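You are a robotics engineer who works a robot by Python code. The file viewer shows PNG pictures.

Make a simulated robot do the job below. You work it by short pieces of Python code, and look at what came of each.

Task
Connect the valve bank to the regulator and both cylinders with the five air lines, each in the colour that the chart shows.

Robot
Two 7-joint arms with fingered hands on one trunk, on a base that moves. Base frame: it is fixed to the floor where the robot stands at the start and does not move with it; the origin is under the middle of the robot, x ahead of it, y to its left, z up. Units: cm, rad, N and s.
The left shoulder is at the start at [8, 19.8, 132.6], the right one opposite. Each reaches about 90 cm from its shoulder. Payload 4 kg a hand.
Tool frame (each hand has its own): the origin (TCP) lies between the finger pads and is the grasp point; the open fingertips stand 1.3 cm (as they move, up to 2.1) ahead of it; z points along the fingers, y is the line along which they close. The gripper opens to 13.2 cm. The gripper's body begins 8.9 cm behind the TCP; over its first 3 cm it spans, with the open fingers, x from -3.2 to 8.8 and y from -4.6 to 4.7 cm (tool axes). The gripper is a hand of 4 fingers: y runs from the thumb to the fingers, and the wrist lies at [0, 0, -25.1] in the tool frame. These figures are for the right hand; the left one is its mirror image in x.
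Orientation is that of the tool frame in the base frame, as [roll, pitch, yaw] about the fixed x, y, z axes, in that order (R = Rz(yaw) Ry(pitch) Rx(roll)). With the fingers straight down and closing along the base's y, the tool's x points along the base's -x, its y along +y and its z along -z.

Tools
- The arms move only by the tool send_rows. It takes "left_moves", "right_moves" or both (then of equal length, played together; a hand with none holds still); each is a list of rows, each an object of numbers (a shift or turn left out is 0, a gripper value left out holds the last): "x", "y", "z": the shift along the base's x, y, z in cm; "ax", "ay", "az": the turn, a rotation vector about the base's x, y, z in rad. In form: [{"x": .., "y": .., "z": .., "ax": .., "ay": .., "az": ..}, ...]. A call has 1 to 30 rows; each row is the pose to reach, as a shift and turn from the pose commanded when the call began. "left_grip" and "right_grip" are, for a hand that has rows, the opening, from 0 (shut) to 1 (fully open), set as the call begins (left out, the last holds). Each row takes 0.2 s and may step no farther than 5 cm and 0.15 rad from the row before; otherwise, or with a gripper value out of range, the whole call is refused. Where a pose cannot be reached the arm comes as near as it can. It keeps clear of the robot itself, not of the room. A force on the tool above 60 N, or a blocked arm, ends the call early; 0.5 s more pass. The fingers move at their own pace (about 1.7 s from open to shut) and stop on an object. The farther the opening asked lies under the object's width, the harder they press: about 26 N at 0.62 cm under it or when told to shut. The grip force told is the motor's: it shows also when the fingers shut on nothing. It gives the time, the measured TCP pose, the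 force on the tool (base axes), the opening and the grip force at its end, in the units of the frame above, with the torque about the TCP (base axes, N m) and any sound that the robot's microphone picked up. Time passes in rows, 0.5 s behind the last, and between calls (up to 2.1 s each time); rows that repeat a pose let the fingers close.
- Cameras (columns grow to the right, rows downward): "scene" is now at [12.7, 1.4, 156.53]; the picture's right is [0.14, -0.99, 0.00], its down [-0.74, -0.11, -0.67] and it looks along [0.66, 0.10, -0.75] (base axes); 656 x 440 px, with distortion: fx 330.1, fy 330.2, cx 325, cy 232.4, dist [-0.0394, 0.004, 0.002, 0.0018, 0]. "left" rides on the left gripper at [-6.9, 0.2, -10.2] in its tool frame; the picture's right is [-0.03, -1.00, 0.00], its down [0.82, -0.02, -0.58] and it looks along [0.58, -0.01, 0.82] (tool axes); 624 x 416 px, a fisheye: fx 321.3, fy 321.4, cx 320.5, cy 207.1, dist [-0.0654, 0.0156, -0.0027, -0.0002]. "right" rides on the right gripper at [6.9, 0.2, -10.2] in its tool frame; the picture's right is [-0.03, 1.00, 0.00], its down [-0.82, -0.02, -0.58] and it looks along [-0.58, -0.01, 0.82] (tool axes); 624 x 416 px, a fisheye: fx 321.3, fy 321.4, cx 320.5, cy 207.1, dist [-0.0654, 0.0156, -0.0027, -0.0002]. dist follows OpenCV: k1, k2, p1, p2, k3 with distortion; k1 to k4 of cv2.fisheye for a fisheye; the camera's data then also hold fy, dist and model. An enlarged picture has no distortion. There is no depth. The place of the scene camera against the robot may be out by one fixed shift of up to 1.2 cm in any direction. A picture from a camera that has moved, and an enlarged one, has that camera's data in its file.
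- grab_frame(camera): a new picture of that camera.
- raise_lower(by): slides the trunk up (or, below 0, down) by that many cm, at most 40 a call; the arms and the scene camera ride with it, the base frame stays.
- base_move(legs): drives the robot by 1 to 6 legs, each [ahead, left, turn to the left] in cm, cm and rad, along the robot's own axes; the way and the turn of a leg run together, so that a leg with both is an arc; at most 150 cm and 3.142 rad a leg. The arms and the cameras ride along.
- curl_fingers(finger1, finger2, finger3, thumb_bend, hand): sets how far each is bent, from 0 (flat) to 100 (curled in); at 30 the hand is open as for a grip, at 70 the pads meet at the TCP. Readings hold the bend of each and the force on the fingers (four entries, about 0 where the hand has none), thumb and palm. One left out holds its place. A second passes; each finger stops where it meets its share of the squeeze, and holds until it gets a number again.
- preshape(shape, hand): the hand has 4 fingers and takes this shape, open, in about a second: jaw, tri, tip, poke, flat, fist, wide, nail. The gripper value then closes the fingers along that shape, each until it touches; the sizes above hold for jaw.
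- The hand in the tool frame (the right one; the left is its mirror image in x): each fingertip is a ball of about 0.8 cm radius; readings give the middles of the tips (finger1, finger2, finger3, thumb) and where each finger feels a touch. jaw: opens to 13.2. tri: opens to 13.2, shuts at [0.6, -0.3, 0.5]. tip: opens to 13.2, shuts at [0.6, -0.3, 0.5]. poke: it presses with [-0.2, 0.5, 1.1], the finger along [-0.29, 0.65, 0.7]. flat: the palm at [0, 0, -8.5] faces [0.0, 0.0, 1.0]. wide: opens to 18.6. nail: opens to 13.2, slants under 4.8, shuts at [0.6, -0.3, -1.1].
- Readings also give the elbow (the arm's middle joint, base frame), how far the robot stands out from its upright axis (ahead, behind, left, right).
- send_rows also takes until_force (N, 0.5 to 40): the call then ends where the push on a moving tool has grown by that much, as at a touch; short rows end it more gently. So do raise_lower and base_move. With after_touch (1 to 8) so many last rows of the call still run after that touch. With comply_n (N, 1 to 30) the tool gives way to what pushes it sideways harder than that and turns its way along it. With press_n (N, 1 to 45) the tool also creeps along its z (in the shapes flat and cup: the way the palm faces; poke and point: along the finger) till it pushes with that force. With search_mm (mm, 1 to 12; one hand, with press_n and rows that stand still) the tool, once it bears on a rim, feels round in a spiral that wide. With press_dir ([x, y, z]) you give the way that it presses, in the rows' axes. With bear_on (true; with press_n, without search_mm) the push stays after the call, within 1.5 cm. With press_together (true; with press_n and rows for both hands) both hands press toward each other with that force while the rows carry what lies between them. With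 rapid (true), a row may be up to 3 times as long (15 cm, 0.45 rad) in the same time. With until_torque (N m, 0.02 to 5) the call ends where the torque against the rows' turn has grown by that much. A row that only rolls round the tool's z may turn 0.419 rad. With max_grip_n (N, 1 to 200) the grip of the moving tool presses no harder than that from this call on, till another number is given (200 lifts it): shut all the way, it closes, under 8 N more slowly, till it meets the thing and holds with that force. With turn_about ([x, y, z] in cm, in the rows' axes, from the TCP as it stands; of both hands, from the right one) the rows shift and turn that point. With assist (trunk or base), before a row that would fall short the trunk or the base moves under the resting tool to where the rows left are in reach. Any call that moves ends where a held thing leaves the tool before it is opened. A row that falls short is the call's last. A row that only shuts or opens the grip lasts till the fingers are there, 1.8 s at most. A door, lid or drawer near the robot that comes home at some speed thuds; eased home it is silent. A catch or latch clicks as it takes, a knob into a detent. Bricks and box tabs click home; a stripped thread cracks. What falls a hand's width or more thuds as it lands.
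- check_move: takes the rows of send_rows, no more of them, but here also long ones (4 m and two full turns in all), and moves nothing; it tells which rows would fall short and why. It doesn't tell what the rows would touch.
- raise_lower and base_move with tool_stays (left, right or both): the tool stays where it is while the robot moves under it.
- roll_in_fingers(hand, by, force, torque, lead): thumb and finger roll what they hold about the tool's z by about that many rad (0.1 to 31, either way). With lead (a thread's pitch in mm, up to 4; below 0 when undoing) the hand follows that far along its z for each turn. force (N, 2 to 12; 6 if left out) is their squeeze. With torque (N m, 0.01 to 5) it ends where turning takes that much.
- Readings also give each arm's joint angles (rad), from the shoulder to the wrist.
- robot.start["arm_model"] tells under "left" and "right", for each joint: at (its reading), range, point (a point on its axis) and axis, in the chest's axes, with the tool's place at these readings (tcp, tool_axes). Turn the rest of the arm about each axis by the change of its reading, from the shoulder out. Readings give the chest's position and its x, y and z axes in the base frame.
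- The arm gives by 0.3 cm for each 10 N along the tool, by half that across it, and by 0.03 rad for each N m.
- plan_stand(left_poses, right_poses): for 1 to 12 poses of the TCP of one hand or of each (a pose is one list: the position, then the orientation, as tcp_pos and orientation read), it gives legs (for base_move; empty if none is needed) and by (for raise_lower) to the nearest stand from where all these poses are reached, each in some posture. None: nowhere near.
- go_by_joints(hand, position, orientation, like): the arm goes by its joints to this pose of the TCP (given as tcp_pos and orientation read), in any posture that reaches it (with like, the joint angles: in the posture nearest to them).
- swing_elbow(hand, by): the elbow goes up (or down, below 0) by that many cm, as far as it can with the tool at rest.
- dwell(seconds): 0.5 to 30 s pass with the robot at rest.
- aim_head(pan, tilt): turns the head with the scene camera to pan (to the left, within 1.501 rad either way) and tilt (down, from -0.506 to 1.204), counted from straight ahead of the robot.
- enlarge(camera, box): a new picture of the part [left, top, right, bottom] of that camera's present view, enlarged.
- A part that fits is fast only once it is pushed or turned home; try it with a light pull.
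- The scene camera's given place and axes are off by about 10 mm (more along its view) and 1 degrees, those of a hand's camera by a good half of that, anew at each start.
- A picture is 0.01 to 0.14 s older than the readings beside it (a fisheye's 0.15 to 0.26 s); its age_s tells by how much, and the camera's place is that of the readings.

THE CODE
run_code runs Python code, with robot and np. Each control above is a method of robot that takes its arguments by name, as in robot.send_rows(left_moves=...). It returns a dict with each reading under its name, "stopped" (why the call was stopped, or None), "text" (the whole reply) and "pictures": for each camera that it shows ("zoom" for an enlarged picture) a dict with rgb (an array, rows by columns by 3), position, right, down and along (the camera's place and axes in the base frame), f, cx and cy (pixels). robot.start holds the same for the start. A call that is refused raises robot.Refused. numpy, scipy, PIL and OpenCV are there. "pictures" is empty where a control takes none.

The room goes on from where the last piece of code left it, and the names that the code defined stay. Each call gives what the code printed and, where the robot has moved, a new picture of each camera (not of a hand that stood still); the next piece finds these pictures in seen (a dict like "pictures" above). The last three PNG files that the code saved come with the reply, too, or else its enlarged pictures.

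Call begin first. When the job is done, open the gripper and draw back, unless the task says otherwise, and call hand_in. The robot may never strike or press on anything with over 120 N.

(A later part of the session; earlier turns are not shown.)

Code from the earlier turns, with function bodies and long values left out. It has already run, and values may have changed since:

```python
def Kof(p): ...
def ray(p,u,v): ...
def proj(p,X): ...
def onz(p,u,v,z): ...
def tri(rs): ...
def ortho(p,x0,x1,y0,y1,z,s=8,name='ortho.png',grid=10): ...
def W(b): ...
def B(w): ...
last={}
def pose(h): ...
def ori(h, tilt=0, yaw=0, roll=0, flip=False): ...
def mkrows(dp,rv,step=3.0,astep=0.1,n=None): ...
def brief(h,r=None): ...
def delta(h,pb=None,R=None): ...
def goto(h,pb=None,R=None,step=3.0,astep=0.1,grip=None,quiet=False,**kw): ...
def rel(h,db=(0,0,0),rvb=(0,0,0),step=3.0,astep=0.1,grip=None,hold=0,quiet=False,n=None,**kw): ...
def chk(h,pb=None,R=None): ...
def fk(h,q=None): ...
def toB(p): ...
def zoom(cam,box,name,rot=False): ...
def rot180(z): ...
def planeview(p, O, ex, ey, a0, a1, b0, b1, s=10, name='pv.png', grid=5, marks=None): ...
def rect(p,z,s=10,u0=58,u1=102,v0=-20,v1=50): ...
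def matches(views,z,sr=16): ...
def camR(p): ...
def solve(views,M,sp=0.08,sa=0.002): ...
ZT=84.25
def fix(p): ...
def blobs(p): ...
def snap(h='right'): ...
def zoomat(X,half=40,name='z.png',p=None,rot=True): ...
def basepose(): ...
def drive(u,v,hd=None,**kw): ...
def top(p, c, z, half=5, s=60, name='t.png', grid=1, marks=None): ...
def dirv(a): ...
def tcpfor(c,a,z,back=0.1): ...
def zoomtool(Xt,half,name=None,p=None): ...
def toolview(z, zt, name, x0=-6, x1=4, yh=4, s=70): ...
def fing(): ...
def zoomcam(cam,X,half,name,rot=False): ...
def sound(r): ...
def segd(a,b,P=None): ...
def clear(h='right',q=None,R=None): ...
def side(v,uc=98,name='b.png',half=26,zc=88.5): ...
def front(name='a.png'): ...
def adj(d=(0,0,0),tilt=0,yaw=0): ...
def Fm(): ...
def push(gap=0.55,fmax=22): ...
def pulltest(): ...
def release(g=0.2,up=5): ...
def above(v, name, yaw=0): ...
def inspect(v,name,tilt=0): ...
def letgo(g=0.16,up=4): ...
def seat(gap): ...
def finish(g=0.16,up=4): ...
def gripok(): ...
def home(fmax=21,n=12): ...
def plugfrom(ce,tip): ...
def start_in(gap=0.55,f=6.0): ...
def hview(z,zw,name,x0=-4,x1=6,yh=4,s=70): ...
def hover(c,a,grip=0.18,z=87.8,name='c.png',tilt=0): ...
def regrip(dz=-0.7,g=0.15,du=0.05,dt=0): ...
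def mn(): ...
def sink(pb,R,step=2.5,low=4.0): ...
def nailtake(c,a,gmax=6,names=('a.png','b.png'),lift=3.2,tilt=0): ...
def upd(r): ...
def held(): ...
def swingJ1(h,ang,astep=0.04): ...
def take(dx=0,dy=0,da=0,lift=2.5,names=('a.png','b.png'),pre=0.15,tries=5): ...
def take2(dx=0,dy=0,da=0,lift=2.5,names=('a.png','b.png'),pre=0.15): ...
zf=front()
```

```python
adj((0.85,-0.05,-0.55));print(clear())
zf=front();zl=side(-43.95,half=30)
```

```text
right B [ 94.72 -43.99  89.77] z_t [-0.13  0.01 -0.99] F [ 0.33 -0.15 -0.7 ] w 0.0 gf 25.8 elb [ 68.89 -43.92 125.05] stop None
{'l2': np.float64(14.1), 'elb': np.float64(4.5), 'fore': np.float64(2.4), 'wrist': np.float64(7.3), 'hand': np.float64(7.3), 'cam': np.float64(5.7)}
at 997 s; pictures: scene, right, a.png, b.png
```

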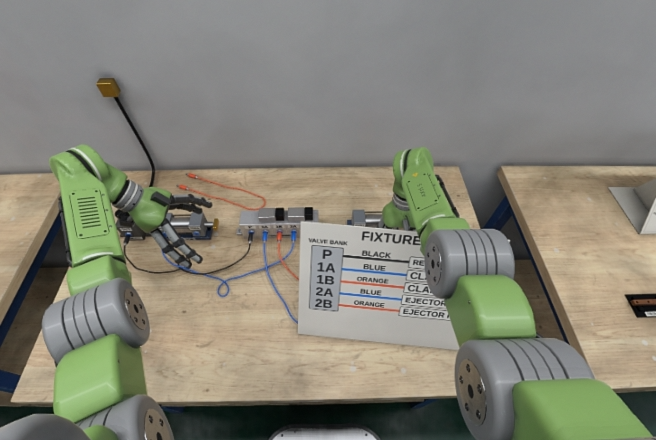

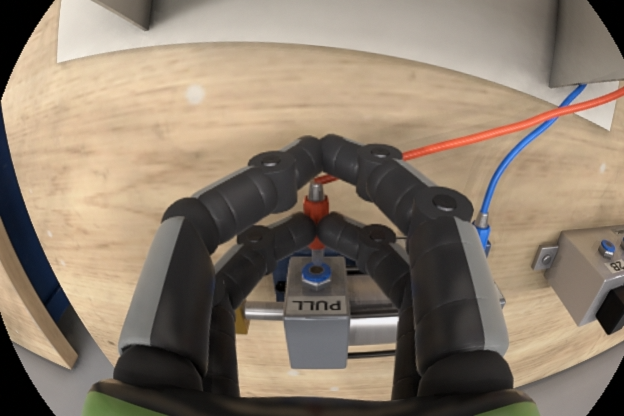

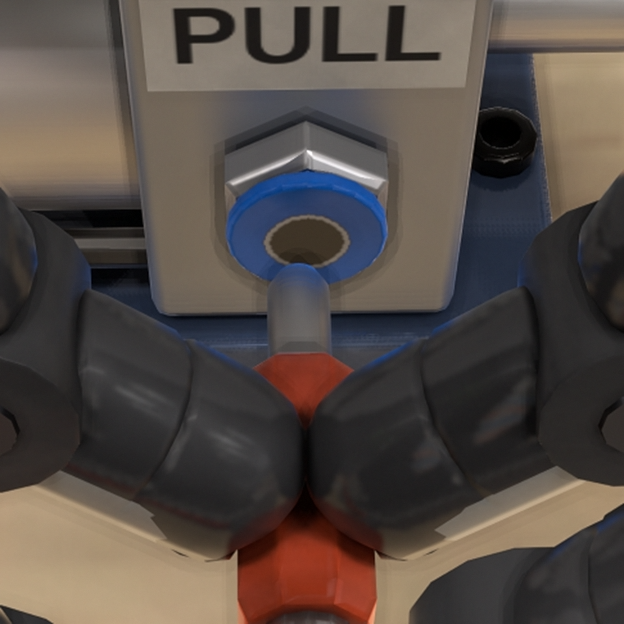

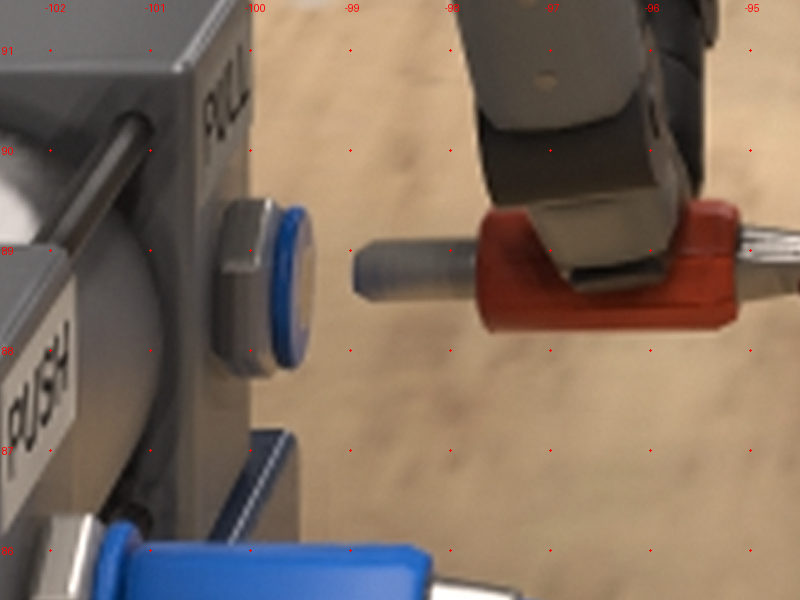

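```python
adj((0.0,-0.08,-0.14))
ok=start_in(0.48,f=5.5);print(ok,clear())
zl=side(-44,half=30,name='c.png')
if ok:
    regrip(-0.75,g=0.15,dt=2,du=0.05);print(clear(),last['chest position'])
    if gripok() and clear()['fore']>0.5:
        ok=home();print(ok,clear())
        if ok: finish(g=0.16)
print(clear())
zf=zoomat([98.6,-44,88.2],70,'a.png');zl=side(-44,half=30)
```

```text
right B [ 94.61 -43.99  89.6 ] z_t [-0.13  0.01 -0.99] F [0.28 0.14 0.  ] w 0.0 gf 25.7 elb [ 68.54 -44.08 124.49] stop None
[ 95.45 -43.91  89.66] went 0.84 [-0.34  0.37 -0.56] [19.7, 19.6]
[ 95.53 -44.06  89.52] went 0.92 [-0.89  1.04  0.91] [20.7, 19.5]
[ 95.71 -44.08  89.56] went 1.10 [-2.72 -0.1   1.23] [20.4, 20.1]
[ 95.99 -44.07  89.49] went 1.38 [-3.75  0.45  1.21] [20.4, 19.7]
[ 96.   -44.13  89.4 ] went 1.39 [-7.08  0.61  2.2 ] [20.7, 19.8]
True {'l2': np.float64(13.1), 'elb': np.float64(3.8), 'fore': np.float64(3.0), 'wrist': np.float64(8.9), 'hand': np.float64(8.9), 'cam': np.float64(7.2)}
right B [ 96.03 -43.87  88.71] z_t [-0.1   0.01 -0.99] F [-0.52 -0.58 -1.1 ] w 0.27 gf 26.4 elb [ 69.2  -44.08 123.07] stop None
   ["right joints allow a turn about the tool's z of: [1.92, -4.014]"]
ff [0.0, 22.8, 23.1, 0.0, 0.1, 0.1] tips [[1.81, 0.45, 0.42], [-1.75, 1.13, 0.37], [-1.83, -0.98, 0.48], [1.88, -0.51, 0.42]] bend [72.0, 69.0, 69.0, 71.0]
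[None, [-1.78, 0.55, 0.4], [-1.92, -0.54, 0.52], None]
{'l2': np.float64(12.8), 'elb': np.float64(3.2), 'fore': np.float64(1.3), 'wrist': np.float64(8.0), 'hand': np.float64(8.1), 'cam': np.float64(7.0)} [30.44, -28.72, 140.98]
[ 96.02 -43.96  88.62] went -0.01 [-5.11  0.17  0.34] [] [23.1, 23.0]
[ 96.14 -44.04  88.58] went 0.12 [-9.16  0.54  0.52] [] [23.1, 22.9]
[ 96.32 -44.07  88.55] went 0.29 [-13.1    0.31   1.64] [] [23.2, 23.0]
[ 96.35 -43.93  88.65] went 0.32 [-16.58  -0.06   3.75] [] [23.0, 23.7]
[ 96.69 -43.88  88.62] went 0.67 [-15.63  -1.9    3.5 ] [] [23.2, 25.3]
[ 96.75 -43.88  88.61] went 0.72 [-19.59  -1.34   4.46] [] [23.3, 25.3]
[ 96.86 -44.03  88.56] went 0.83 [-20.5   -0.73   4.8 ] [] [23.7, 24.9]
[ 97.15 -43.96  88.61] went 1.13 [-20.7   -1.69   3.07] [] [23.2, 25.2]
[ 97.18 -43.96  88.61] went 1.16 [-20.01  -1.41   2.  ] [] [23.1, 25.5]
[ 97.32 -44.    88.46] went 1.29 [-20.74  -0.82   2.65] [] [23.8, 24.6]
False {'l2': np.float64(13.4), 'elb': np.float64(4.2), 'fore': np.float64(3.4), 'wrist': np.float64(9.6), 'hand': np.float64(9.7), 'cam': np.float64(8.3)}
{'l2': np.float64(13.4), 'elb': np.float64(4.2), 'fore': np.float64(3.4), 'wrist': np.float64(9.6), 'hand': np.float64(9.7), 'cam': np.float64(8.3)}
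at 1017 s; pictures: scene, right, c.png, a.png, b.png
```

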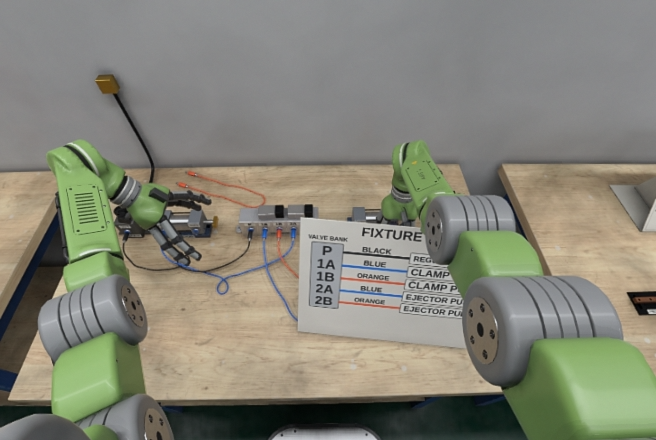

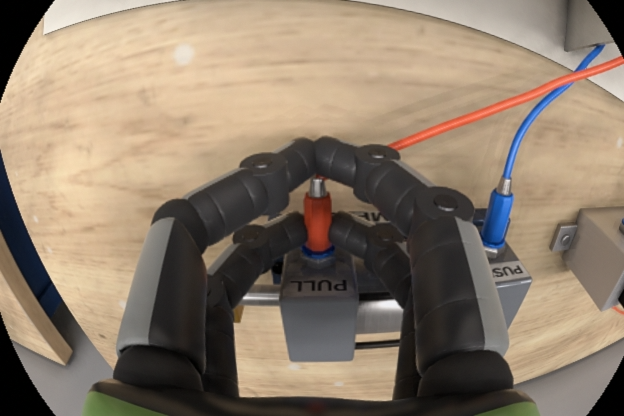

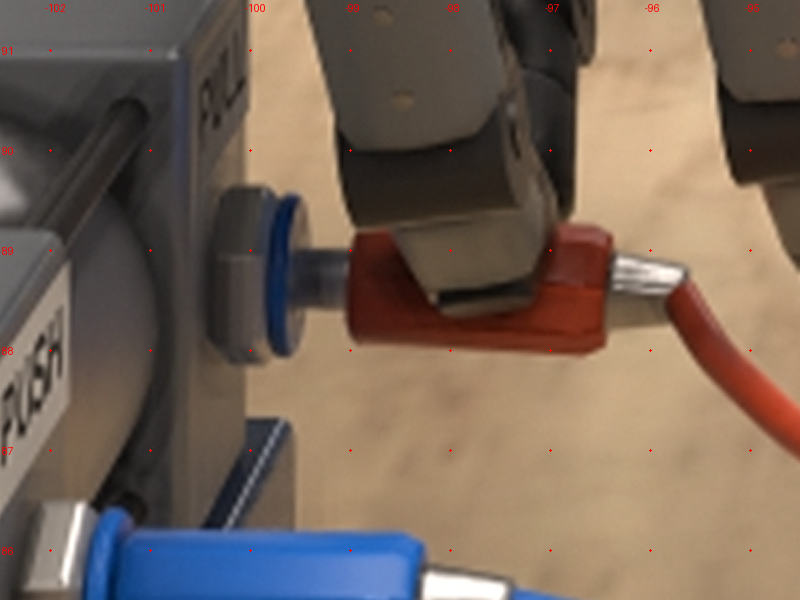

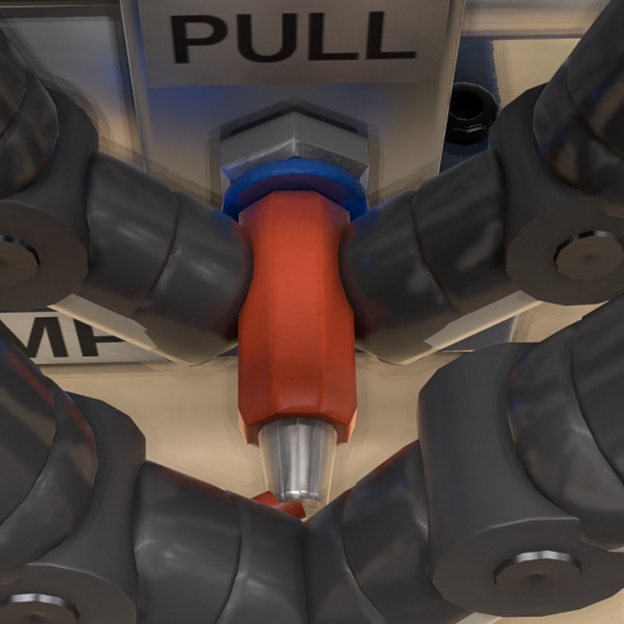

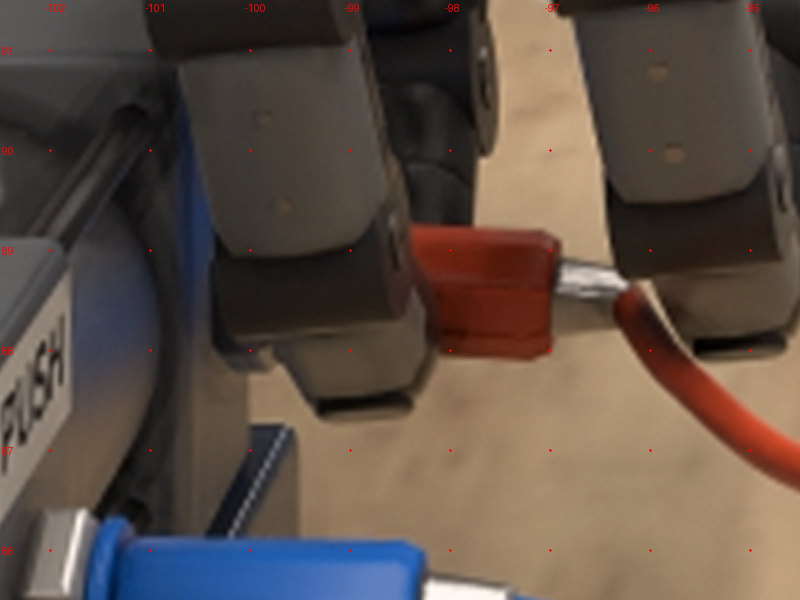

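```python
finish(g=0.16);print(clear())
zf=zoomat([98.6,-44,88.2],70,'a.png');zl=side(-44,half=30)
zl=zoomcam('left',[88,-30,92],130,'c.png',True)
```

```text
eased [-6.83 -1.91 -0.67]
pull [ 97.03 -44.09  88.66] [ 4.86  1.85 -5.36]
home [ 97.38 -44.07  88.63] [-18.49   0.46   1.01]
eased [-1.31  1.41 -3.76]
ff [0.1, 0.1, 0.0, 0.0, 0.0, 0.0] tips [[1.8, 1.79, 0.47], [-1.72, 1.85, 0.44], [-1.84, -1.93, 0.46], [1.79, -1.92, 0.59]] bend [64.0, 64.0, 63.0, 64.0]
right B [ 97.16 -44.01  92.87] z_t [-0.1  0.  -1. ] F [-0.06 -0.31 -0.5 ] w 1.96 gf 0.1 elb [ 68.68 -44.21 122.23] stop None
   ["right joints allow a turn about the tool's z of: [2.094, -4.014]"]
{'l2': np.float64(12.3), 'elb': np.float64(3.3), 'fore': np.float64(3.1), 'wrist': np.float64(8.7), 'hand': np.float64(8.6), 'cam': np.float64(5.8)}
at 1034 s; pictures: scene, right, a.png, b.png, c.png
```

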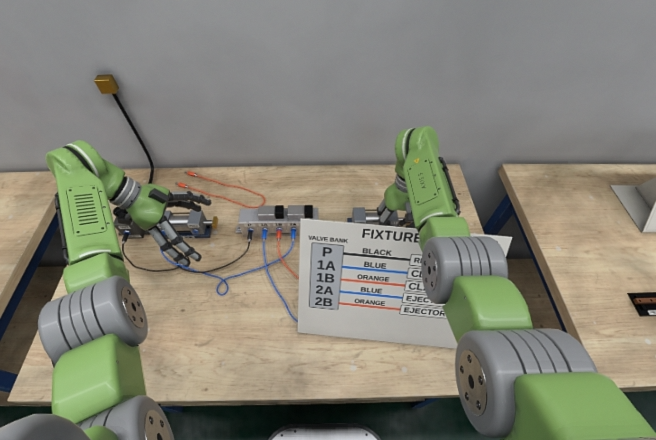

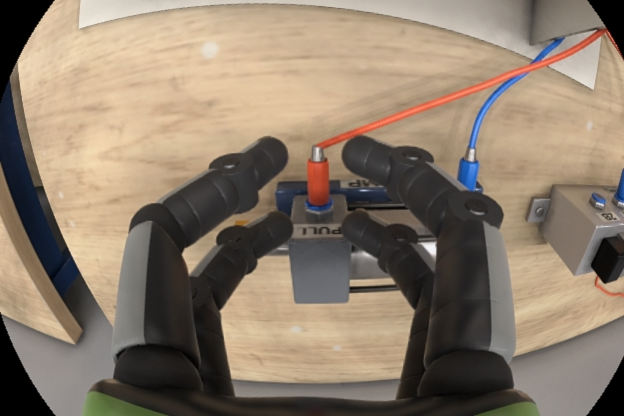

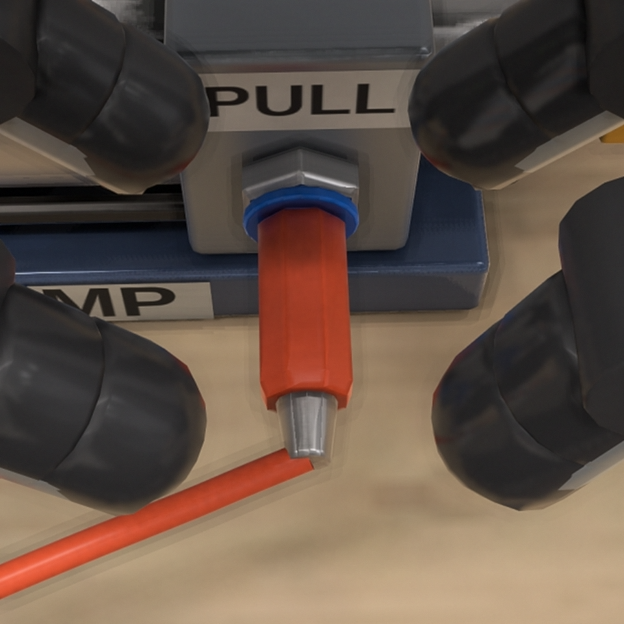

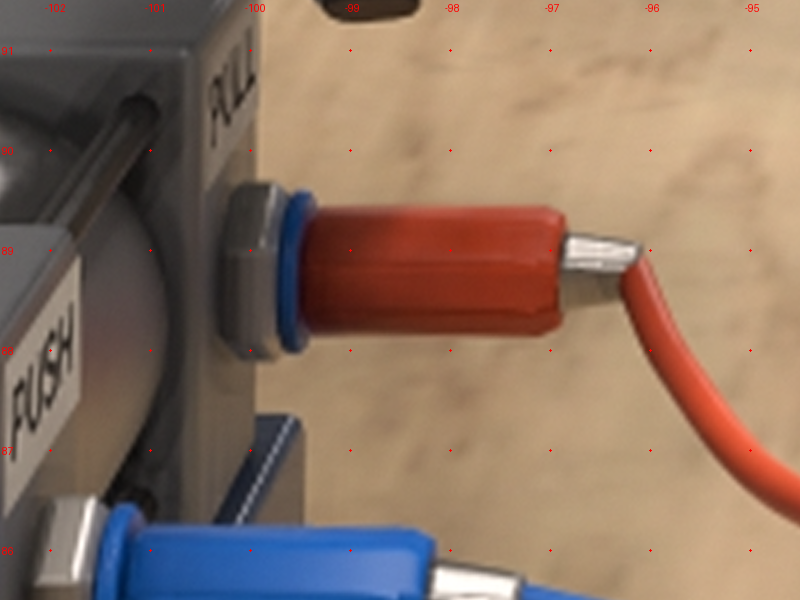

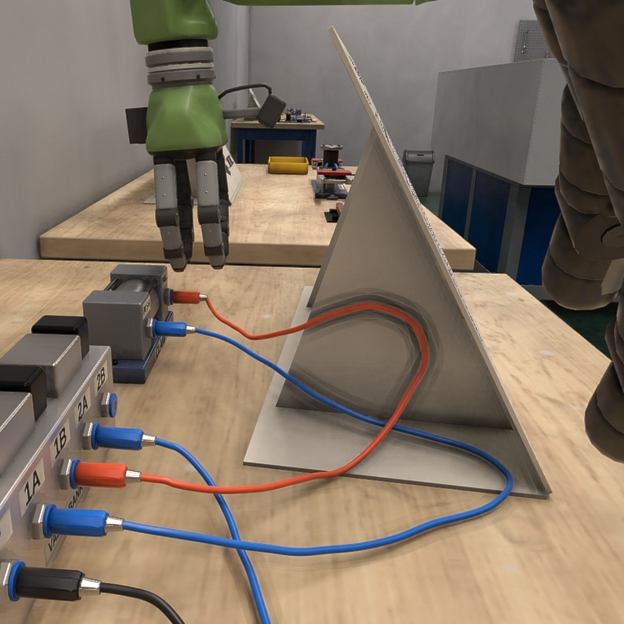

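```python
goto('right',[97.5,-44,104],ori('right',-5,0),step=2);print(mn())
goto('right',[100,-40,120],ori('right',25,0),step=2.5,grip=0.3,quiet=True);print(mn())
goto('left',[84,12,112],ori('left',35,-70),astep=0.12,quiet=True)
goto('left',[72,21,114],ori('left',35,0),astep=0.12)
drive(31,19);brief('right')
drive(31,19,hd=np.radians(68),tool_stays='right');brief('right');brief('left')
goto('right',[112,14,108],ori('right',12,10),step=2.5,grip=0.5)
upd(robot.dwell(seconds=0.5))
p=snap();top(p,[118,14],ZT+.6,half=14,s=26,name='a.png',grid=2)
```

```text
right B [ 97.47 -44.07 103.93] z_t [-0.09  0.   -1.  ] F [ 0.21 -0.07  0.1 ] w 1.96 gf 0.0 elb [ 68.58 -43.95 125.56] stop None
   ["right joints allow a turn about the tool's z of: [2.443, -3.84]"]
6.0
13.4
left B [ 71.98  20.71 114.12] z_t [ 0.58 -0.   -0.82] F [-0.95 -0.44  0.7 ] w 13.23 gf 0.1 elb [ 44.66  -0.55 116.8 ] stop None
   ["left joints allow a turn about the tool's z of: [2.967, -3.316]"]
base (array([30.63, 19.19]), -0.009000000000000008) None
right B [ 96.96   3.9  120.21] z_t [ 0.42  0.   -0.91] F [ 0.41 -0.75 -0.4 ] w 3.82 gf 0.0 elb [ 61.55   1.47 124.3 ] stop None
base (array([31.24, 19.08]), 1.199) None
right B [ 96.88   4.33 120.14] z_t [ 0.42  0.   -0.91] F [ 0.75 -0.29  0.9 ] w 3.82 gf 0.2 elb [ 65.42  13.31 122.33] stop None
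left B [  2.66  70.56 114.12] z_t [ 0.2   0.54 -0.82] F [ 0.24 -0.27 -0.5 ] w 13.23 gf 0.0 elb [ 12.41  37.31 116.87] stop None
right B [112.05  14.04 107.94] z_t [ 0.21  0.04 -0.98] F [-0.06  0.4  -0.5 ] w 6.59 gf 0.0 elb [ 77.23  16.3  124.05] stop None
   ["right joints allow a turn about the tool's z of: [2.618, -3.665]"]
at 1061 s; pictures: scene, right, left, a.png
```

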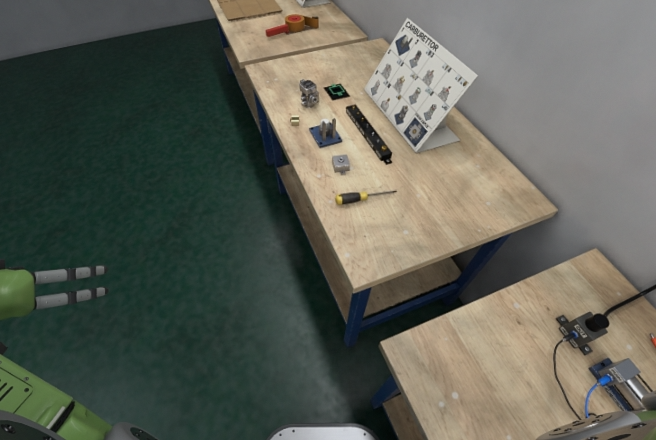

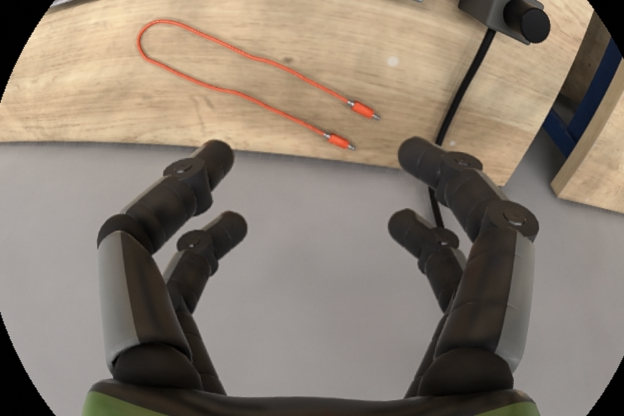

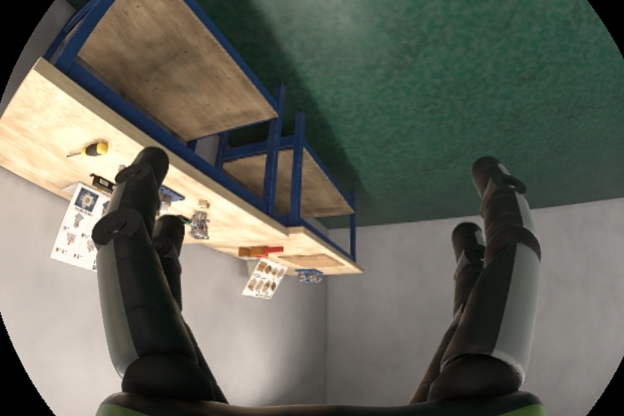

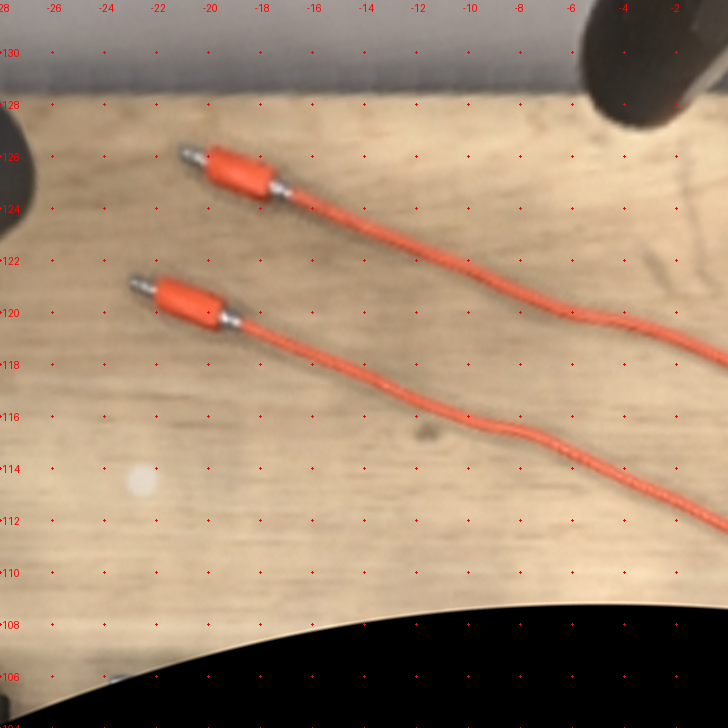

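```python
drive(34.2,19);brief('right')
r=upd(robot.raise_lower(by=-13));brief('right')
goto('right',[116,17,106],ori('right',5,50),step=2.5,astep=0.12)
r=upd(robot.raise_lower(by=-13));brief('right');print(fk('right'))
r=upd(robot.preshape(shape='nail',hand='right'))
rel('right',grip=0.17,hold=9,quiet=True,max_grip_n=12);print(last['right_gripper_width'])
c,a=plugfrom([119.6,18.8],[121.2,23.1]);print(c,a)
chk('right',tcpfor(c,a,83.2,0.15),ori('right',0,a))
goto('right',tcpfor(c,a,90,1.5),ori('right',0,a),step=1.5)
upd(robot.dwell(seconds=0.5))
p=snap();z=zoomat([120.3,20.7,ZT+.6],100,None,p);top(z,[120,20],ZT+.6,half=5,s=60,name='b.png')
```

```text
base (array([33.84, 18.93]), 1.198) None
right B [115.14  13.93 107.76] z_t [ 0.21  0.04 -0.98] F [ 0.18 -1.89 -0.5 ] w 6.59 gf 0.0 elb [ 80.46  16.34 123.89] stop None
right B [114.8   13.9   94.92] z_t [ 0.21  0.03 -0.98] F [ 0.79  0.12 -0.3 ] w 6.59 gf 0.0 elb [ 80.2   16.46 111.17] stop None
right B [115.97  16.99 106.18] z_t [ 0.05  0.07 -1.  ] F [ 0.1   0.01 -0.7 ] w 6.59 gf 0.0 elb [ 85.08  17.16 123.3 ] stop None
   ["right joints allow a turn about the tool's z of: [3.491, -2.793]"]
right B [116.12  16.93  93.22] z_t [ 0.05  0.07 -1.  ] F [-0.26  0.37 -1.4 ] w 6.59 gf 0.0 elb [ 84.73  17.11 110.26] stop None
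[[ 55.34  19.12 125.81]
 [ 55.33  19.12 115.81]
 [ 68.56  18.26 105.5 ]
 [ 85.02  17.19 110.26]
 [ 95.41  16.51 110.56]
 [114.62  15.25 118.29]
 [115.    15.75 111.32]
 [115.99  17.05  93.26]]
2.18
[120.29  20.66] 69.59011716619592
every row is in reach
right fingertips at the last pose, as now bent (base frame): [[118.6, 0.8, 84.3], [120.3, 3.9, 84.3], [123.6, 2.1, 84.3], [121.9, -1.1, 84.3]]
right B [119.11  17.71  89.99] z_t [-0. -0. -1.] F [0.04 0.41 0.3 ] w 2.18 gf 0.0 elb [ 88.7   18.15 113.41] stop None
   ["right joints allow a turn about the tool's z of: [3.491, -2.618]"]
at 1076 s; pictures: scene, right, left, b.png
```

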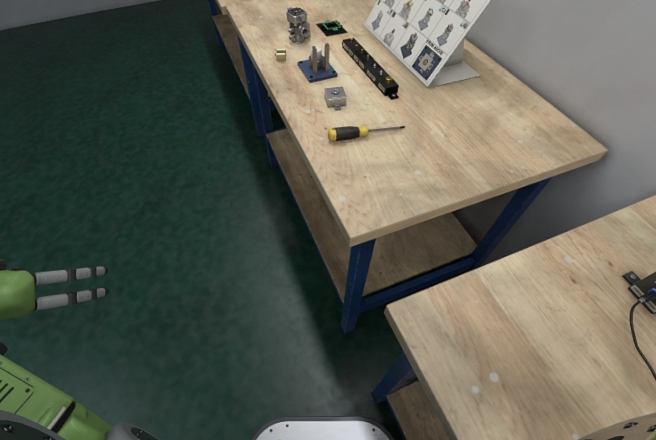

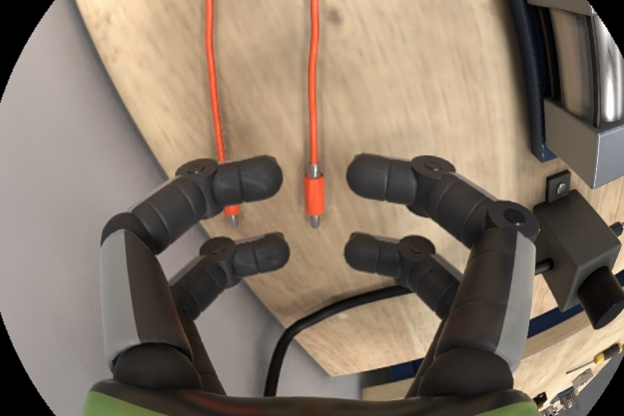

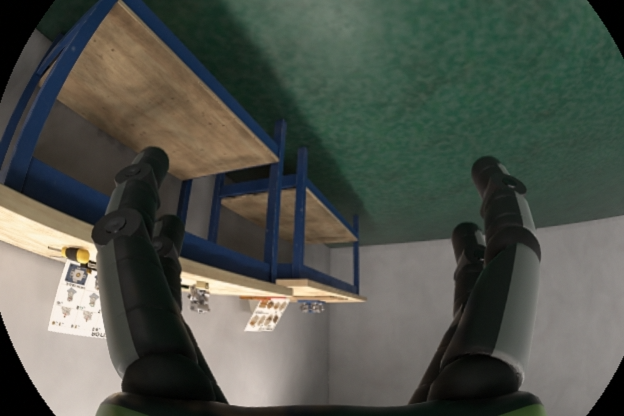

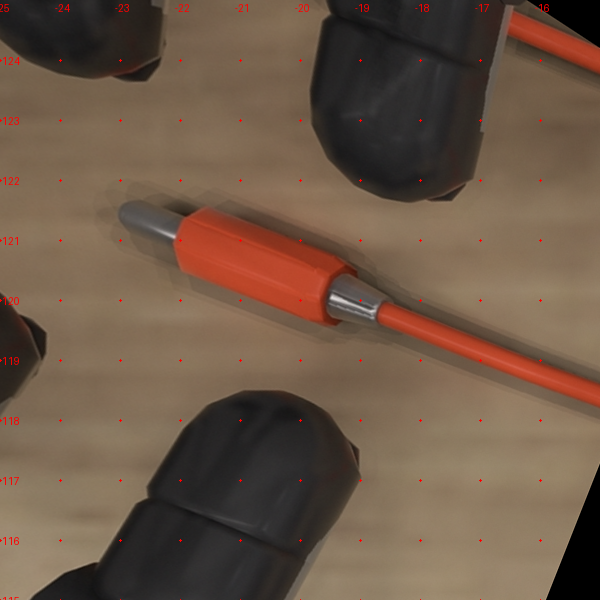

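```python
brief('right')
```

```text
right B [119.14  17.67  90.  ] z_t [-0. -0. -1.] F [-0.06 -0.31 -0.1 ] w 2.18 gf 0.0 elb [ 88.16  18.56 113.35] stop None
at 1076 s; pictures: none, as the robot has not moved
```

```python
p=snap()
top(p,[121,20],ZT+0.6,half=8,s=50,name='a.png')
from PIL import Image
Image.fromarray(p['rgb']).save('b.png')
```

```text
at 1076 s; pictures: a.png, b.png
```

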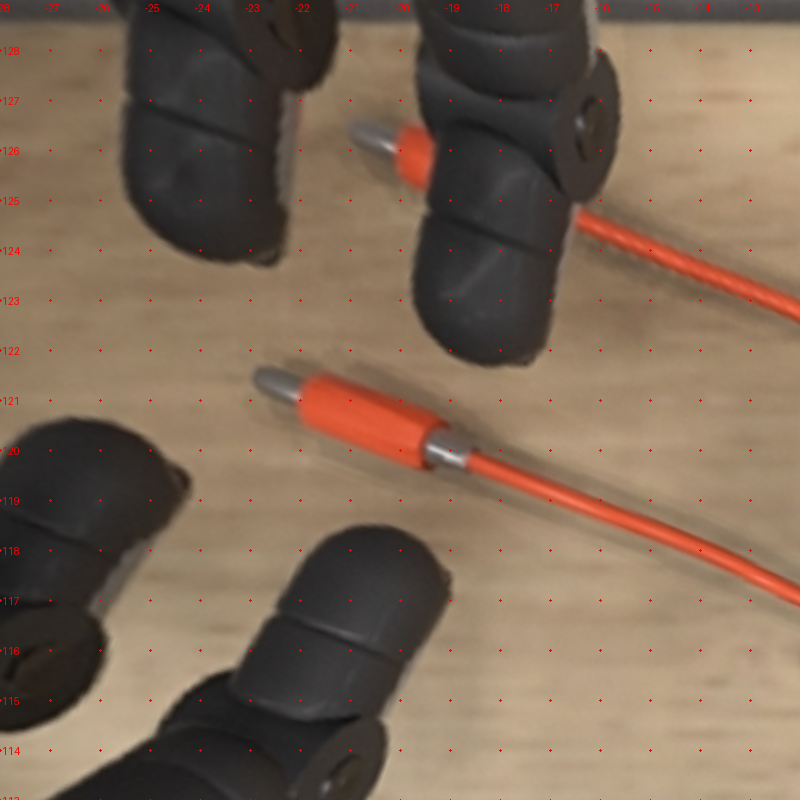

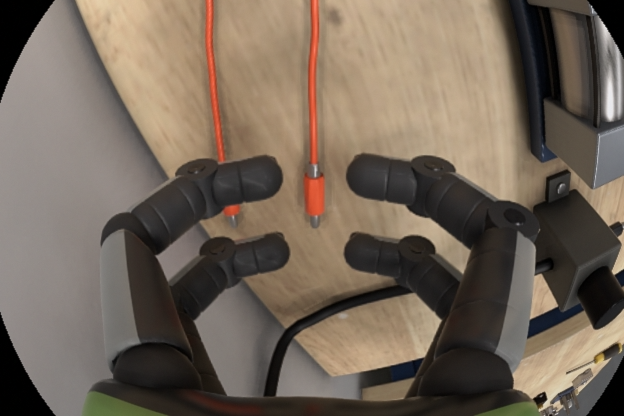

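```python
c,a=plugfrom([119.85,18.65],[121.45,22.95]);print(c,a,tcpfor(c,a,86,0.15))
chk('right',tcpfor(c,a,83.2,0.15),ori('right',0,a))
ok=nailtake(c,a);print(ok)
```

```text
[120.54  20.51] 69.59011716619592 [119.86  18.69  86.  ]
every row is in reach
right fingertips at the last pose, as now bent (base frame): [[118.8, 0.5, 84.3], [120.5, 3.6, 84.3], [123.9, 1.8, 84.3], [122.1, -1.3, 84.3]]
touch [119.95  18.82  83.64] True 31.9
pressed [119.9   18.83  83.64] [ 0.89 -0.5   1.8 ]
gf 5.8 [119.83  18.68  83.73] [-0.04  0.06  2.88]
ff [1.4, 4.3, 4.8, 0.0, 1.1, 0.1] tips [[1.78, 0.58, -1.1], [-1.78, 1.14, -1.16], [-1.78, -1.15, -1.05], [1.87, -0.85, -1.1]] bend [75.0, 73.0, 73.0, 86.0]
[[1.8, 0.62, -0.24], [-1.88, 0.61, -1.12], [-1.85, -0.64, -1.1], [1.76, -0.79, -0.31]]
right B [119.92  18.72  86.66] z_t [ 0.01  0.   -1.  ] F [ 0.48  0.17 -0.4 ] w 0.26 gf 6.3 elb [ 88.83  19.02 111.48] stop None
ff [0.0, 4.3, 4.6, 0.1, 0.0, 0.1] tips [[1.78, 0.58, -1.1], [-1.78, 1.14, -1.16], [-1.78, -1.15, -1.05], [1.87, -0.85, -1.1]] bend [75.0, 73.0, 73.0, 85.0]
[None, [-1.94, 0.56, -1.14], [-1.8, -0.59, -1.17], None] 32.0
True
at 1087 s; pictures: scene, right, a.png, b.png
```

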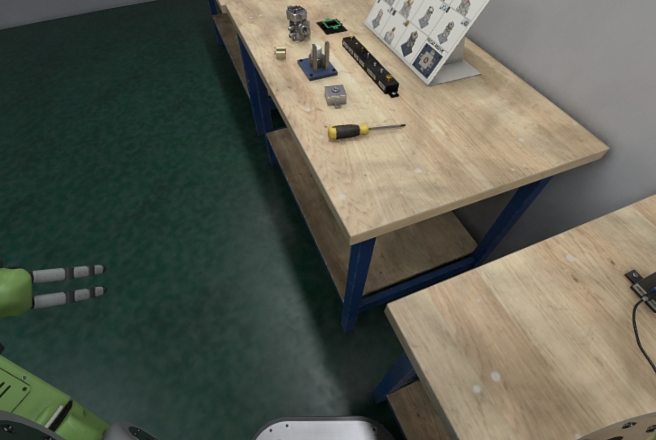

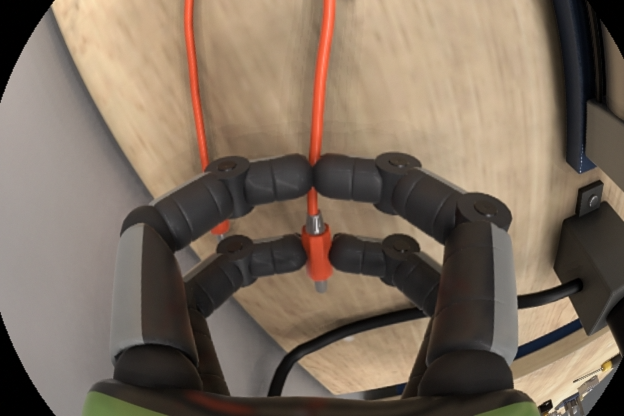

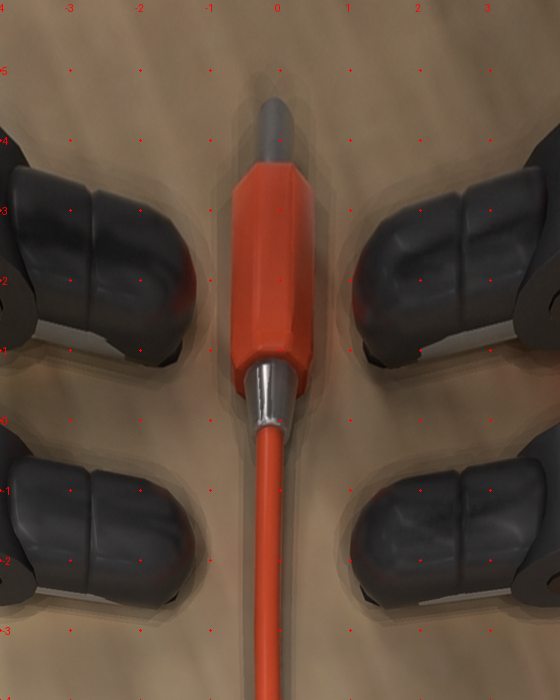

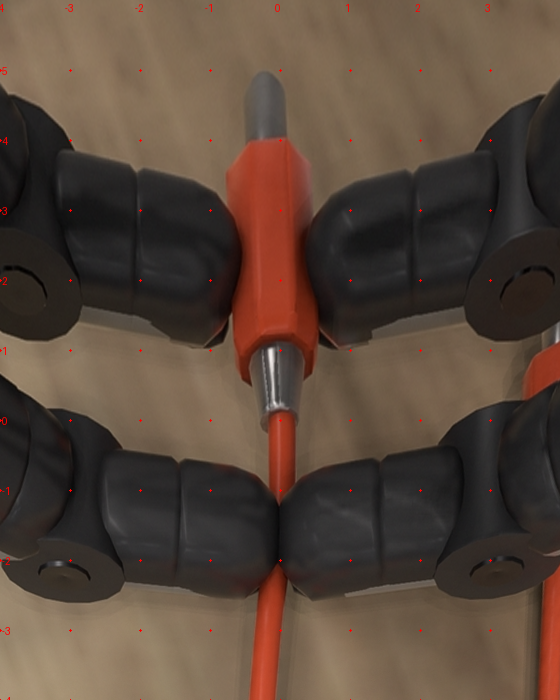

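```python
rel('right',grip=0,hold=4,max_grip_n=12);fing();print(last.get('right_touch'))
print(last['text'])
goto('right',[117,16,98],ori('right',0,a),step=2);fing();print(last.get('right_touch'))
r=upd(robot.aim_head(pan=-1.25,tilt=0.55))
```

```text
right B [119.93  18.7   86.66] z_t [ 0.01  0.   -1.  ] F [-0.93 -0.54 -1.  ] w 0.13 gf 12.6 elb [ 88.83  19.02 111.48] stop None
   ["right joints allow a turn about the tool's z of: [3.316, -2.618]"]
ff [0.1, 9.2, 9.5, 0.1, 0.0, 0.0] tips [[1.85, 0.56, -0.96], [-1.82, 1.1, -1.24], [-1.73, -1.15, -1.22], [1.8, -0.7, -1.08]] bend [75.0, 73.0, 73.0, 85.0]
[None, [-1.97, 0.55, -1.22], [-1.84, -0.65, -1.11], None]
Traceback (most recent call last):
  File "code122", line 2, in <module>
    print(last['text'])
          ~~~~^^^^^^^^
KeyError: 'text'
at 1090 s; pictures: scene
```

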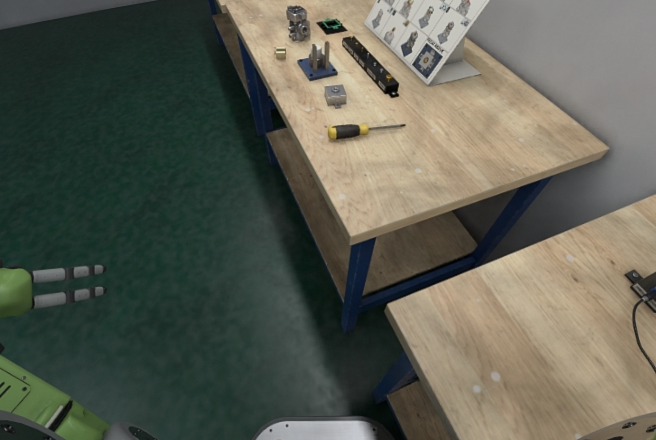

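```python
print([ (k,last[k]) for k in last if k.startswith(('trunk','head','stands'))])
goto('right',[117.5,15,98],ori('right',0,a),step=2);fing();print(last.get('right_touch'))
r=upd(robot.aim_head(pan=-1.25,tilt=0.55))
```

```text
[('trunk travel left (down, up)', [-56.1, 27.9]), ('stands out', [40.6, 27.5, 53.6, 86.5]), ('head pan, tilt', [0.0, 0.948])]
right B [117.41  14.89  98.11] z_t [ 0.  0. -1.] F [ 0.21 -0.07 -0.2 ] w 0.12 gf 11.8 elb [ 87.67  16.67 116.28] stop None
   ["right joints allow a turn about the tool's z of: [4.014, -2.443]"]
ff [0.0, 9.0, 9.7, 0.0, 0.1, 0.0] tips [[1.81, 0.59, -1.07], [-1.82, 1.1, -1.24], [-1.73, -1.15, -1.22], [1.8, -0.7, -1.08]] bend [75.0, 73.0, 73.0, 85.0]
[None, [-1.86, 0.66, -1.17], [-1.82, -0.57, -1.13], None]
at 1094 s; pictures: scene, right
```

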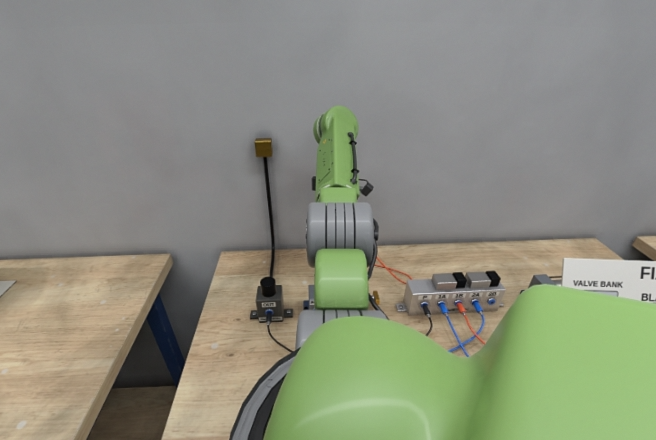

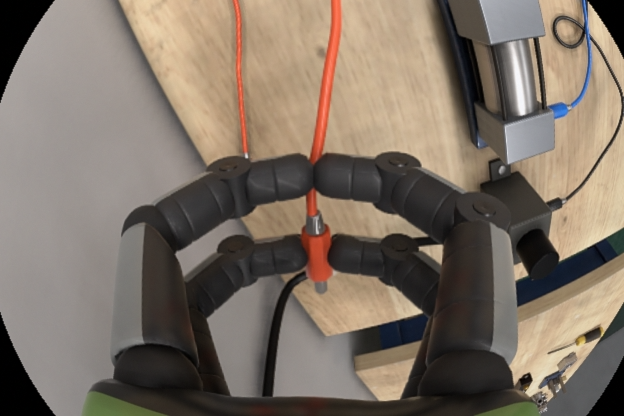

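```python
goto('right',[116,10,101],ori('right',10,55),step=2);fing()
r=upd(robot.raise_lower(by=float(last['trunk travel left (down, up)'][1])-0.5));brief('right');fing();print(last['trunk travel left (down, up)'],last['right_joint angles'] if 'right_joint angles' in last else [k for k in last if 'joint' in k])
```

```text
right B [115.91  10.   101.16] z_t [ 0.09  0.14 -0.99] F [ 0.17 -0.48  0.1 ] w 0.12 gf 12.1 elb [ 85.53  12.59 115.04] stop None
   ["right joints allow a turn about the tool's z of: [3.665, -2.443]"]
ff [0.0, 9.1, 9.6, 0.0, 0.0, 0.0] tips [[1.81, 0.59, -1.07], [-1.82, 1.1, -1.24], [-1.73, -1.15, -1.22], [1.8, -0.7, -1.08]] bend [75.0, 73.0, 73.0, 85.0]
right B [115.83  10.04 128.43] z_t [ 0.09  0.14 -0.99] F [ 0.72 -0.1   0.6 ] w 0.12 gf 11.9 elb [ 85.    12.69 141.91] stop None
ff [0.0, 9.1, 9.6, 0.0, 0.0, 0.0] tips [[1.81, 0.59, -1.07], [-1.82, 1.1, -1.24], [-1.73, -1.15, -1.22], [1.8, -0.7, -1.08]] bend [75.0, 73.0, 73.0, 85.0]
[-83.5, 0.5] [1.41, 1.127, 0.649, 0.293, 2.196, 2.662, -0.646]
at 1099 s; pictures: scene, right, left
```

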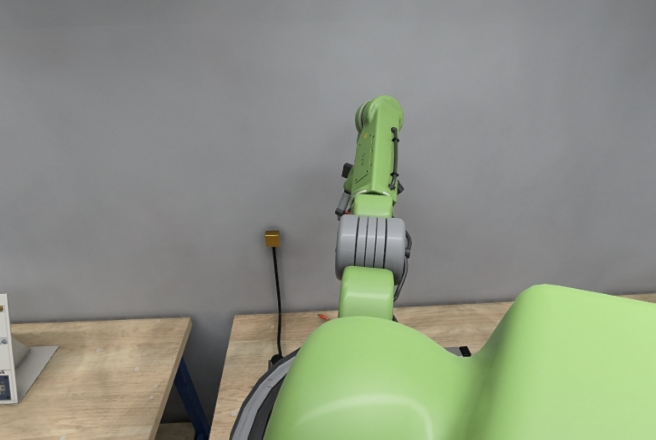

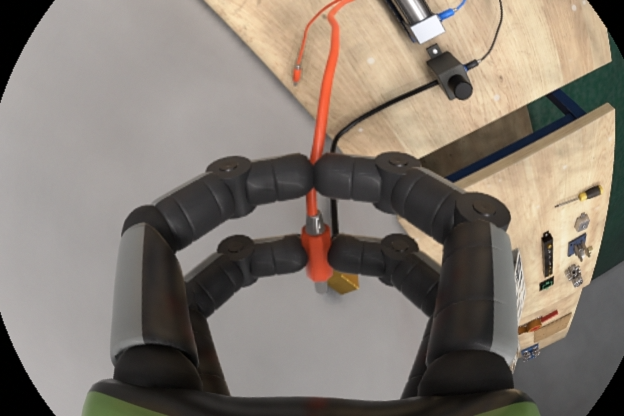

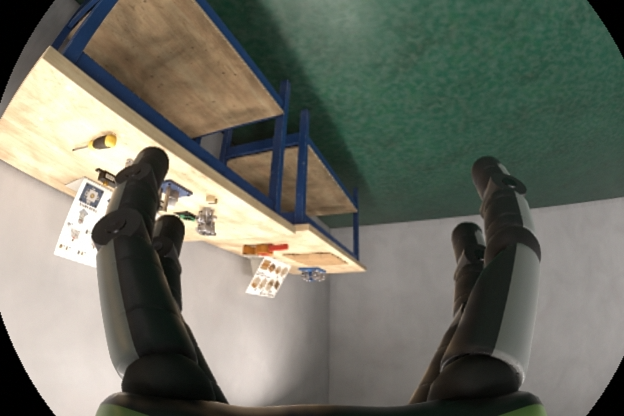

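```python
chk('right',[114,11,137],ori('right',45,0))
goto('right',[114,11,137],ori('right',45,0),step=2.5);fing()
chk('right',[113,12,160],ori('right',75,-22))
```

```text
every row is in reach
right fingertips at the last pose, as now bent (base frame): [[112.5, -4.7, 136.6], [115.0, -4.6, 139.2], [114.7, -6.8, 139.2], [112.3, -6.0, 136.6]]
right B [114.03  11.06 136.95] z_t [ 0.71 -0.   -0.7 ] F [ 0.21 -0.07 -0.4 ] w 0.1 gf 12.1 elb [ 79.57  14.02 129.08] stop None
   ["right joints allow a turn about the tool's z of: [2.793, -3.665]"]
ff [0.0, 9.6, 10.3, 0.0, 0.0, 0.1] tips [[1.81, 0.59, -1.07], [-1.82, 1.1, -1.24], [-1.73, -1.15, -1.22], [1.83, -0.73, -0.96]] bend [75.0, 73.0, 73.0, 85.0]
every row is in reach
right fingertips at the last pose, as now bent (base frame): [[112.5, -3.2, 158.7], [113.5, -3.2, 162.2], [112.4, -5.1, 162.2], [111.9, -4.4, 158.6]]
at 1103 s; pictures: scene, right
```

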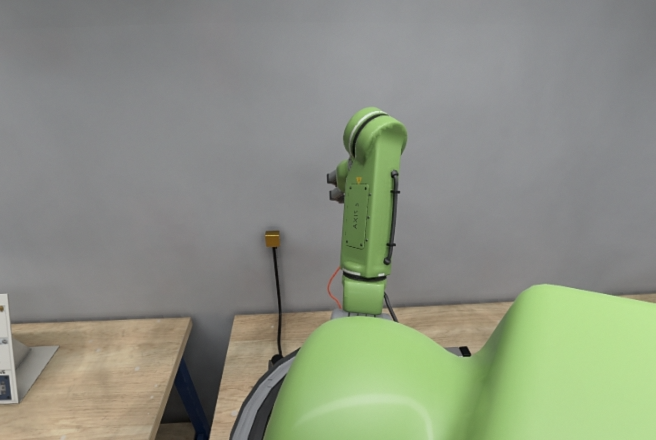

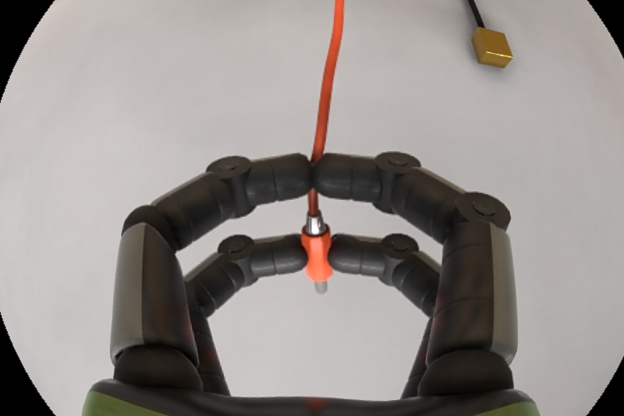

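```python
goto('right',[113.5,12,161],ori('right',75,-22),step=1.6);fing()
upd(robot.dwell(seconds=2))
print(basepose(), B(last['left_tcp_pos']), last['stands out'])
r=upd(robot.aim_head(pan=-1.25,tilt=0.5))
```

```text
right B [113.31  12.06 161.04] z_t [ 0.9  -0.36 -0.26] F [-0.64  0.21 -0.2 ] w 0.09 gf 12.1 elb [ 83.53  20.74 137.81] stop None
   ["right joints allow a turn about the tool's z of: [2.269, -4.189]"]
ff [0.0, 10.2, 10.6, 0.0, 0.0, 0.0] tips [[1.81, 0.59, -1.07], [-1.82, 1.1, -1.24], [-1.77, -1.1, -1.1], [1.83, -0.73, -0.96]] bend [75.0, 73.0, 73.0, 85.0]
(array([33.83, 18.92]), 1.198) [  5.53  70.48 115.49] [40.6, 27.5, 53.6, 77.1]
at 1111 s; pictures: scene, right
```

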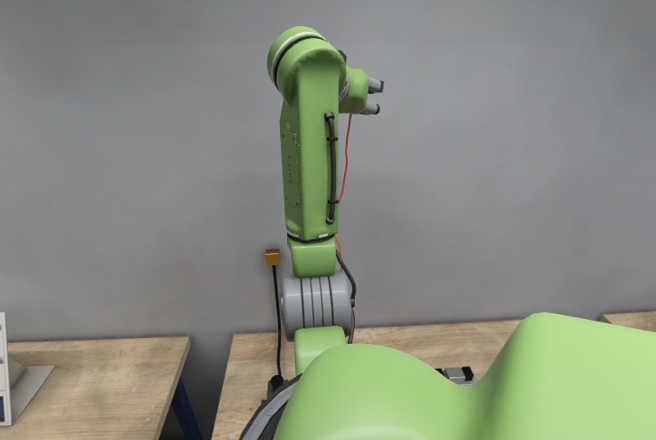

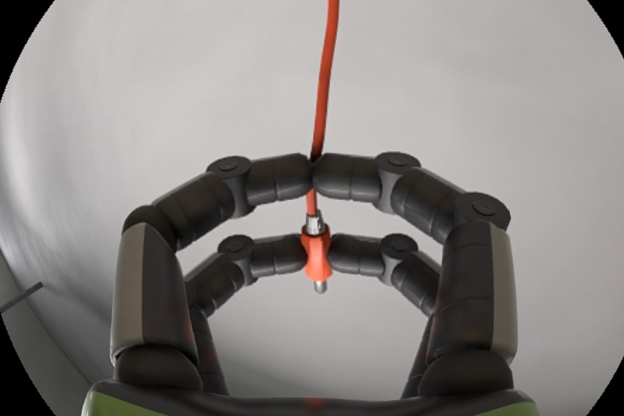

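```python
print(B(last['left_elbow']))
drive(16,19);brief('right')
goto('right',[88,13,161],ori('right',75,-10),step=1.6)
for k in range(5):
    (u0,v0),h=basepose()
    if abs(h)<0.02: break
    r=upd(robot.base_move(legs=[[0,0,float(max(-0.45,-h))]],tool_stays='right'));print(basepose(),r['stopped']);brief('right')
fing()
r=upd(robot.aim_head(pan=0,tilt=0.45))
```

```text
[ 15.62  37.16 118.07]
base (array([16.29, 18.63]), 1.199) None
right B [ 95.56  12.04 161.06] z_t [ 0.9  -0.36 -0.26] F [ 0.07 -0.49 -0.3 ] w 0.09 gf 12.1 elb [ 65.67  20.5  137.84] stop None
right B [ 88.25  13.03 161.02] z_t [ 0.95 -0.17 -0.26] F [0.45 0.37 0.2 ] w 0.09 gf 11.9 elb [ 62.84  17.3  136.88] stop None
   ["right joints allow a turn about the tool's z of: [2.618, -3.84]"]
(array([16.5 , 18.87]), 0.743) None
right B [ 88.38  12.84 161.01] z_t [ 0.95 -0.18 -0.26] F [-0.17  0.48  0.1 ] w 0.09 gf 12.3 elb [ 60.92  16.21 136.88] stop None
(array([16.53, 18.92]), 0.293) None
right B [ 88.29  12.75 160.98] z_t [ 0.95 -0.18 -0.26] F [ 0.3  -0.66  0.4 ] w 0.09 gf 11.7 elb [ 56.24  13.76 137.94] stop None
(array([16.86, 18.7 ]), -0.0030000000000000027) None
right B [ 88.34  12.71 160.99] z_t [ 0.95 -0.18 -0.26] F [ 0.14 -0.28 -0.3 ] w 0.09 gf 12.5 elb [ 52.13  11.46 139.79] stop None
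ff [0.1, 9.9, 10.4, 0.1, 0.1, 0.0] tips [[1.73, 0.63, -1.02], [-1.82, 1.1, -1.24], [-1.77, -1.1, -1.1], [1.83, -0.73, -0.96]] bend [75.0, 73.0, 73.0, 85.0]
at 1129 s; pictures: scene, right, left
```

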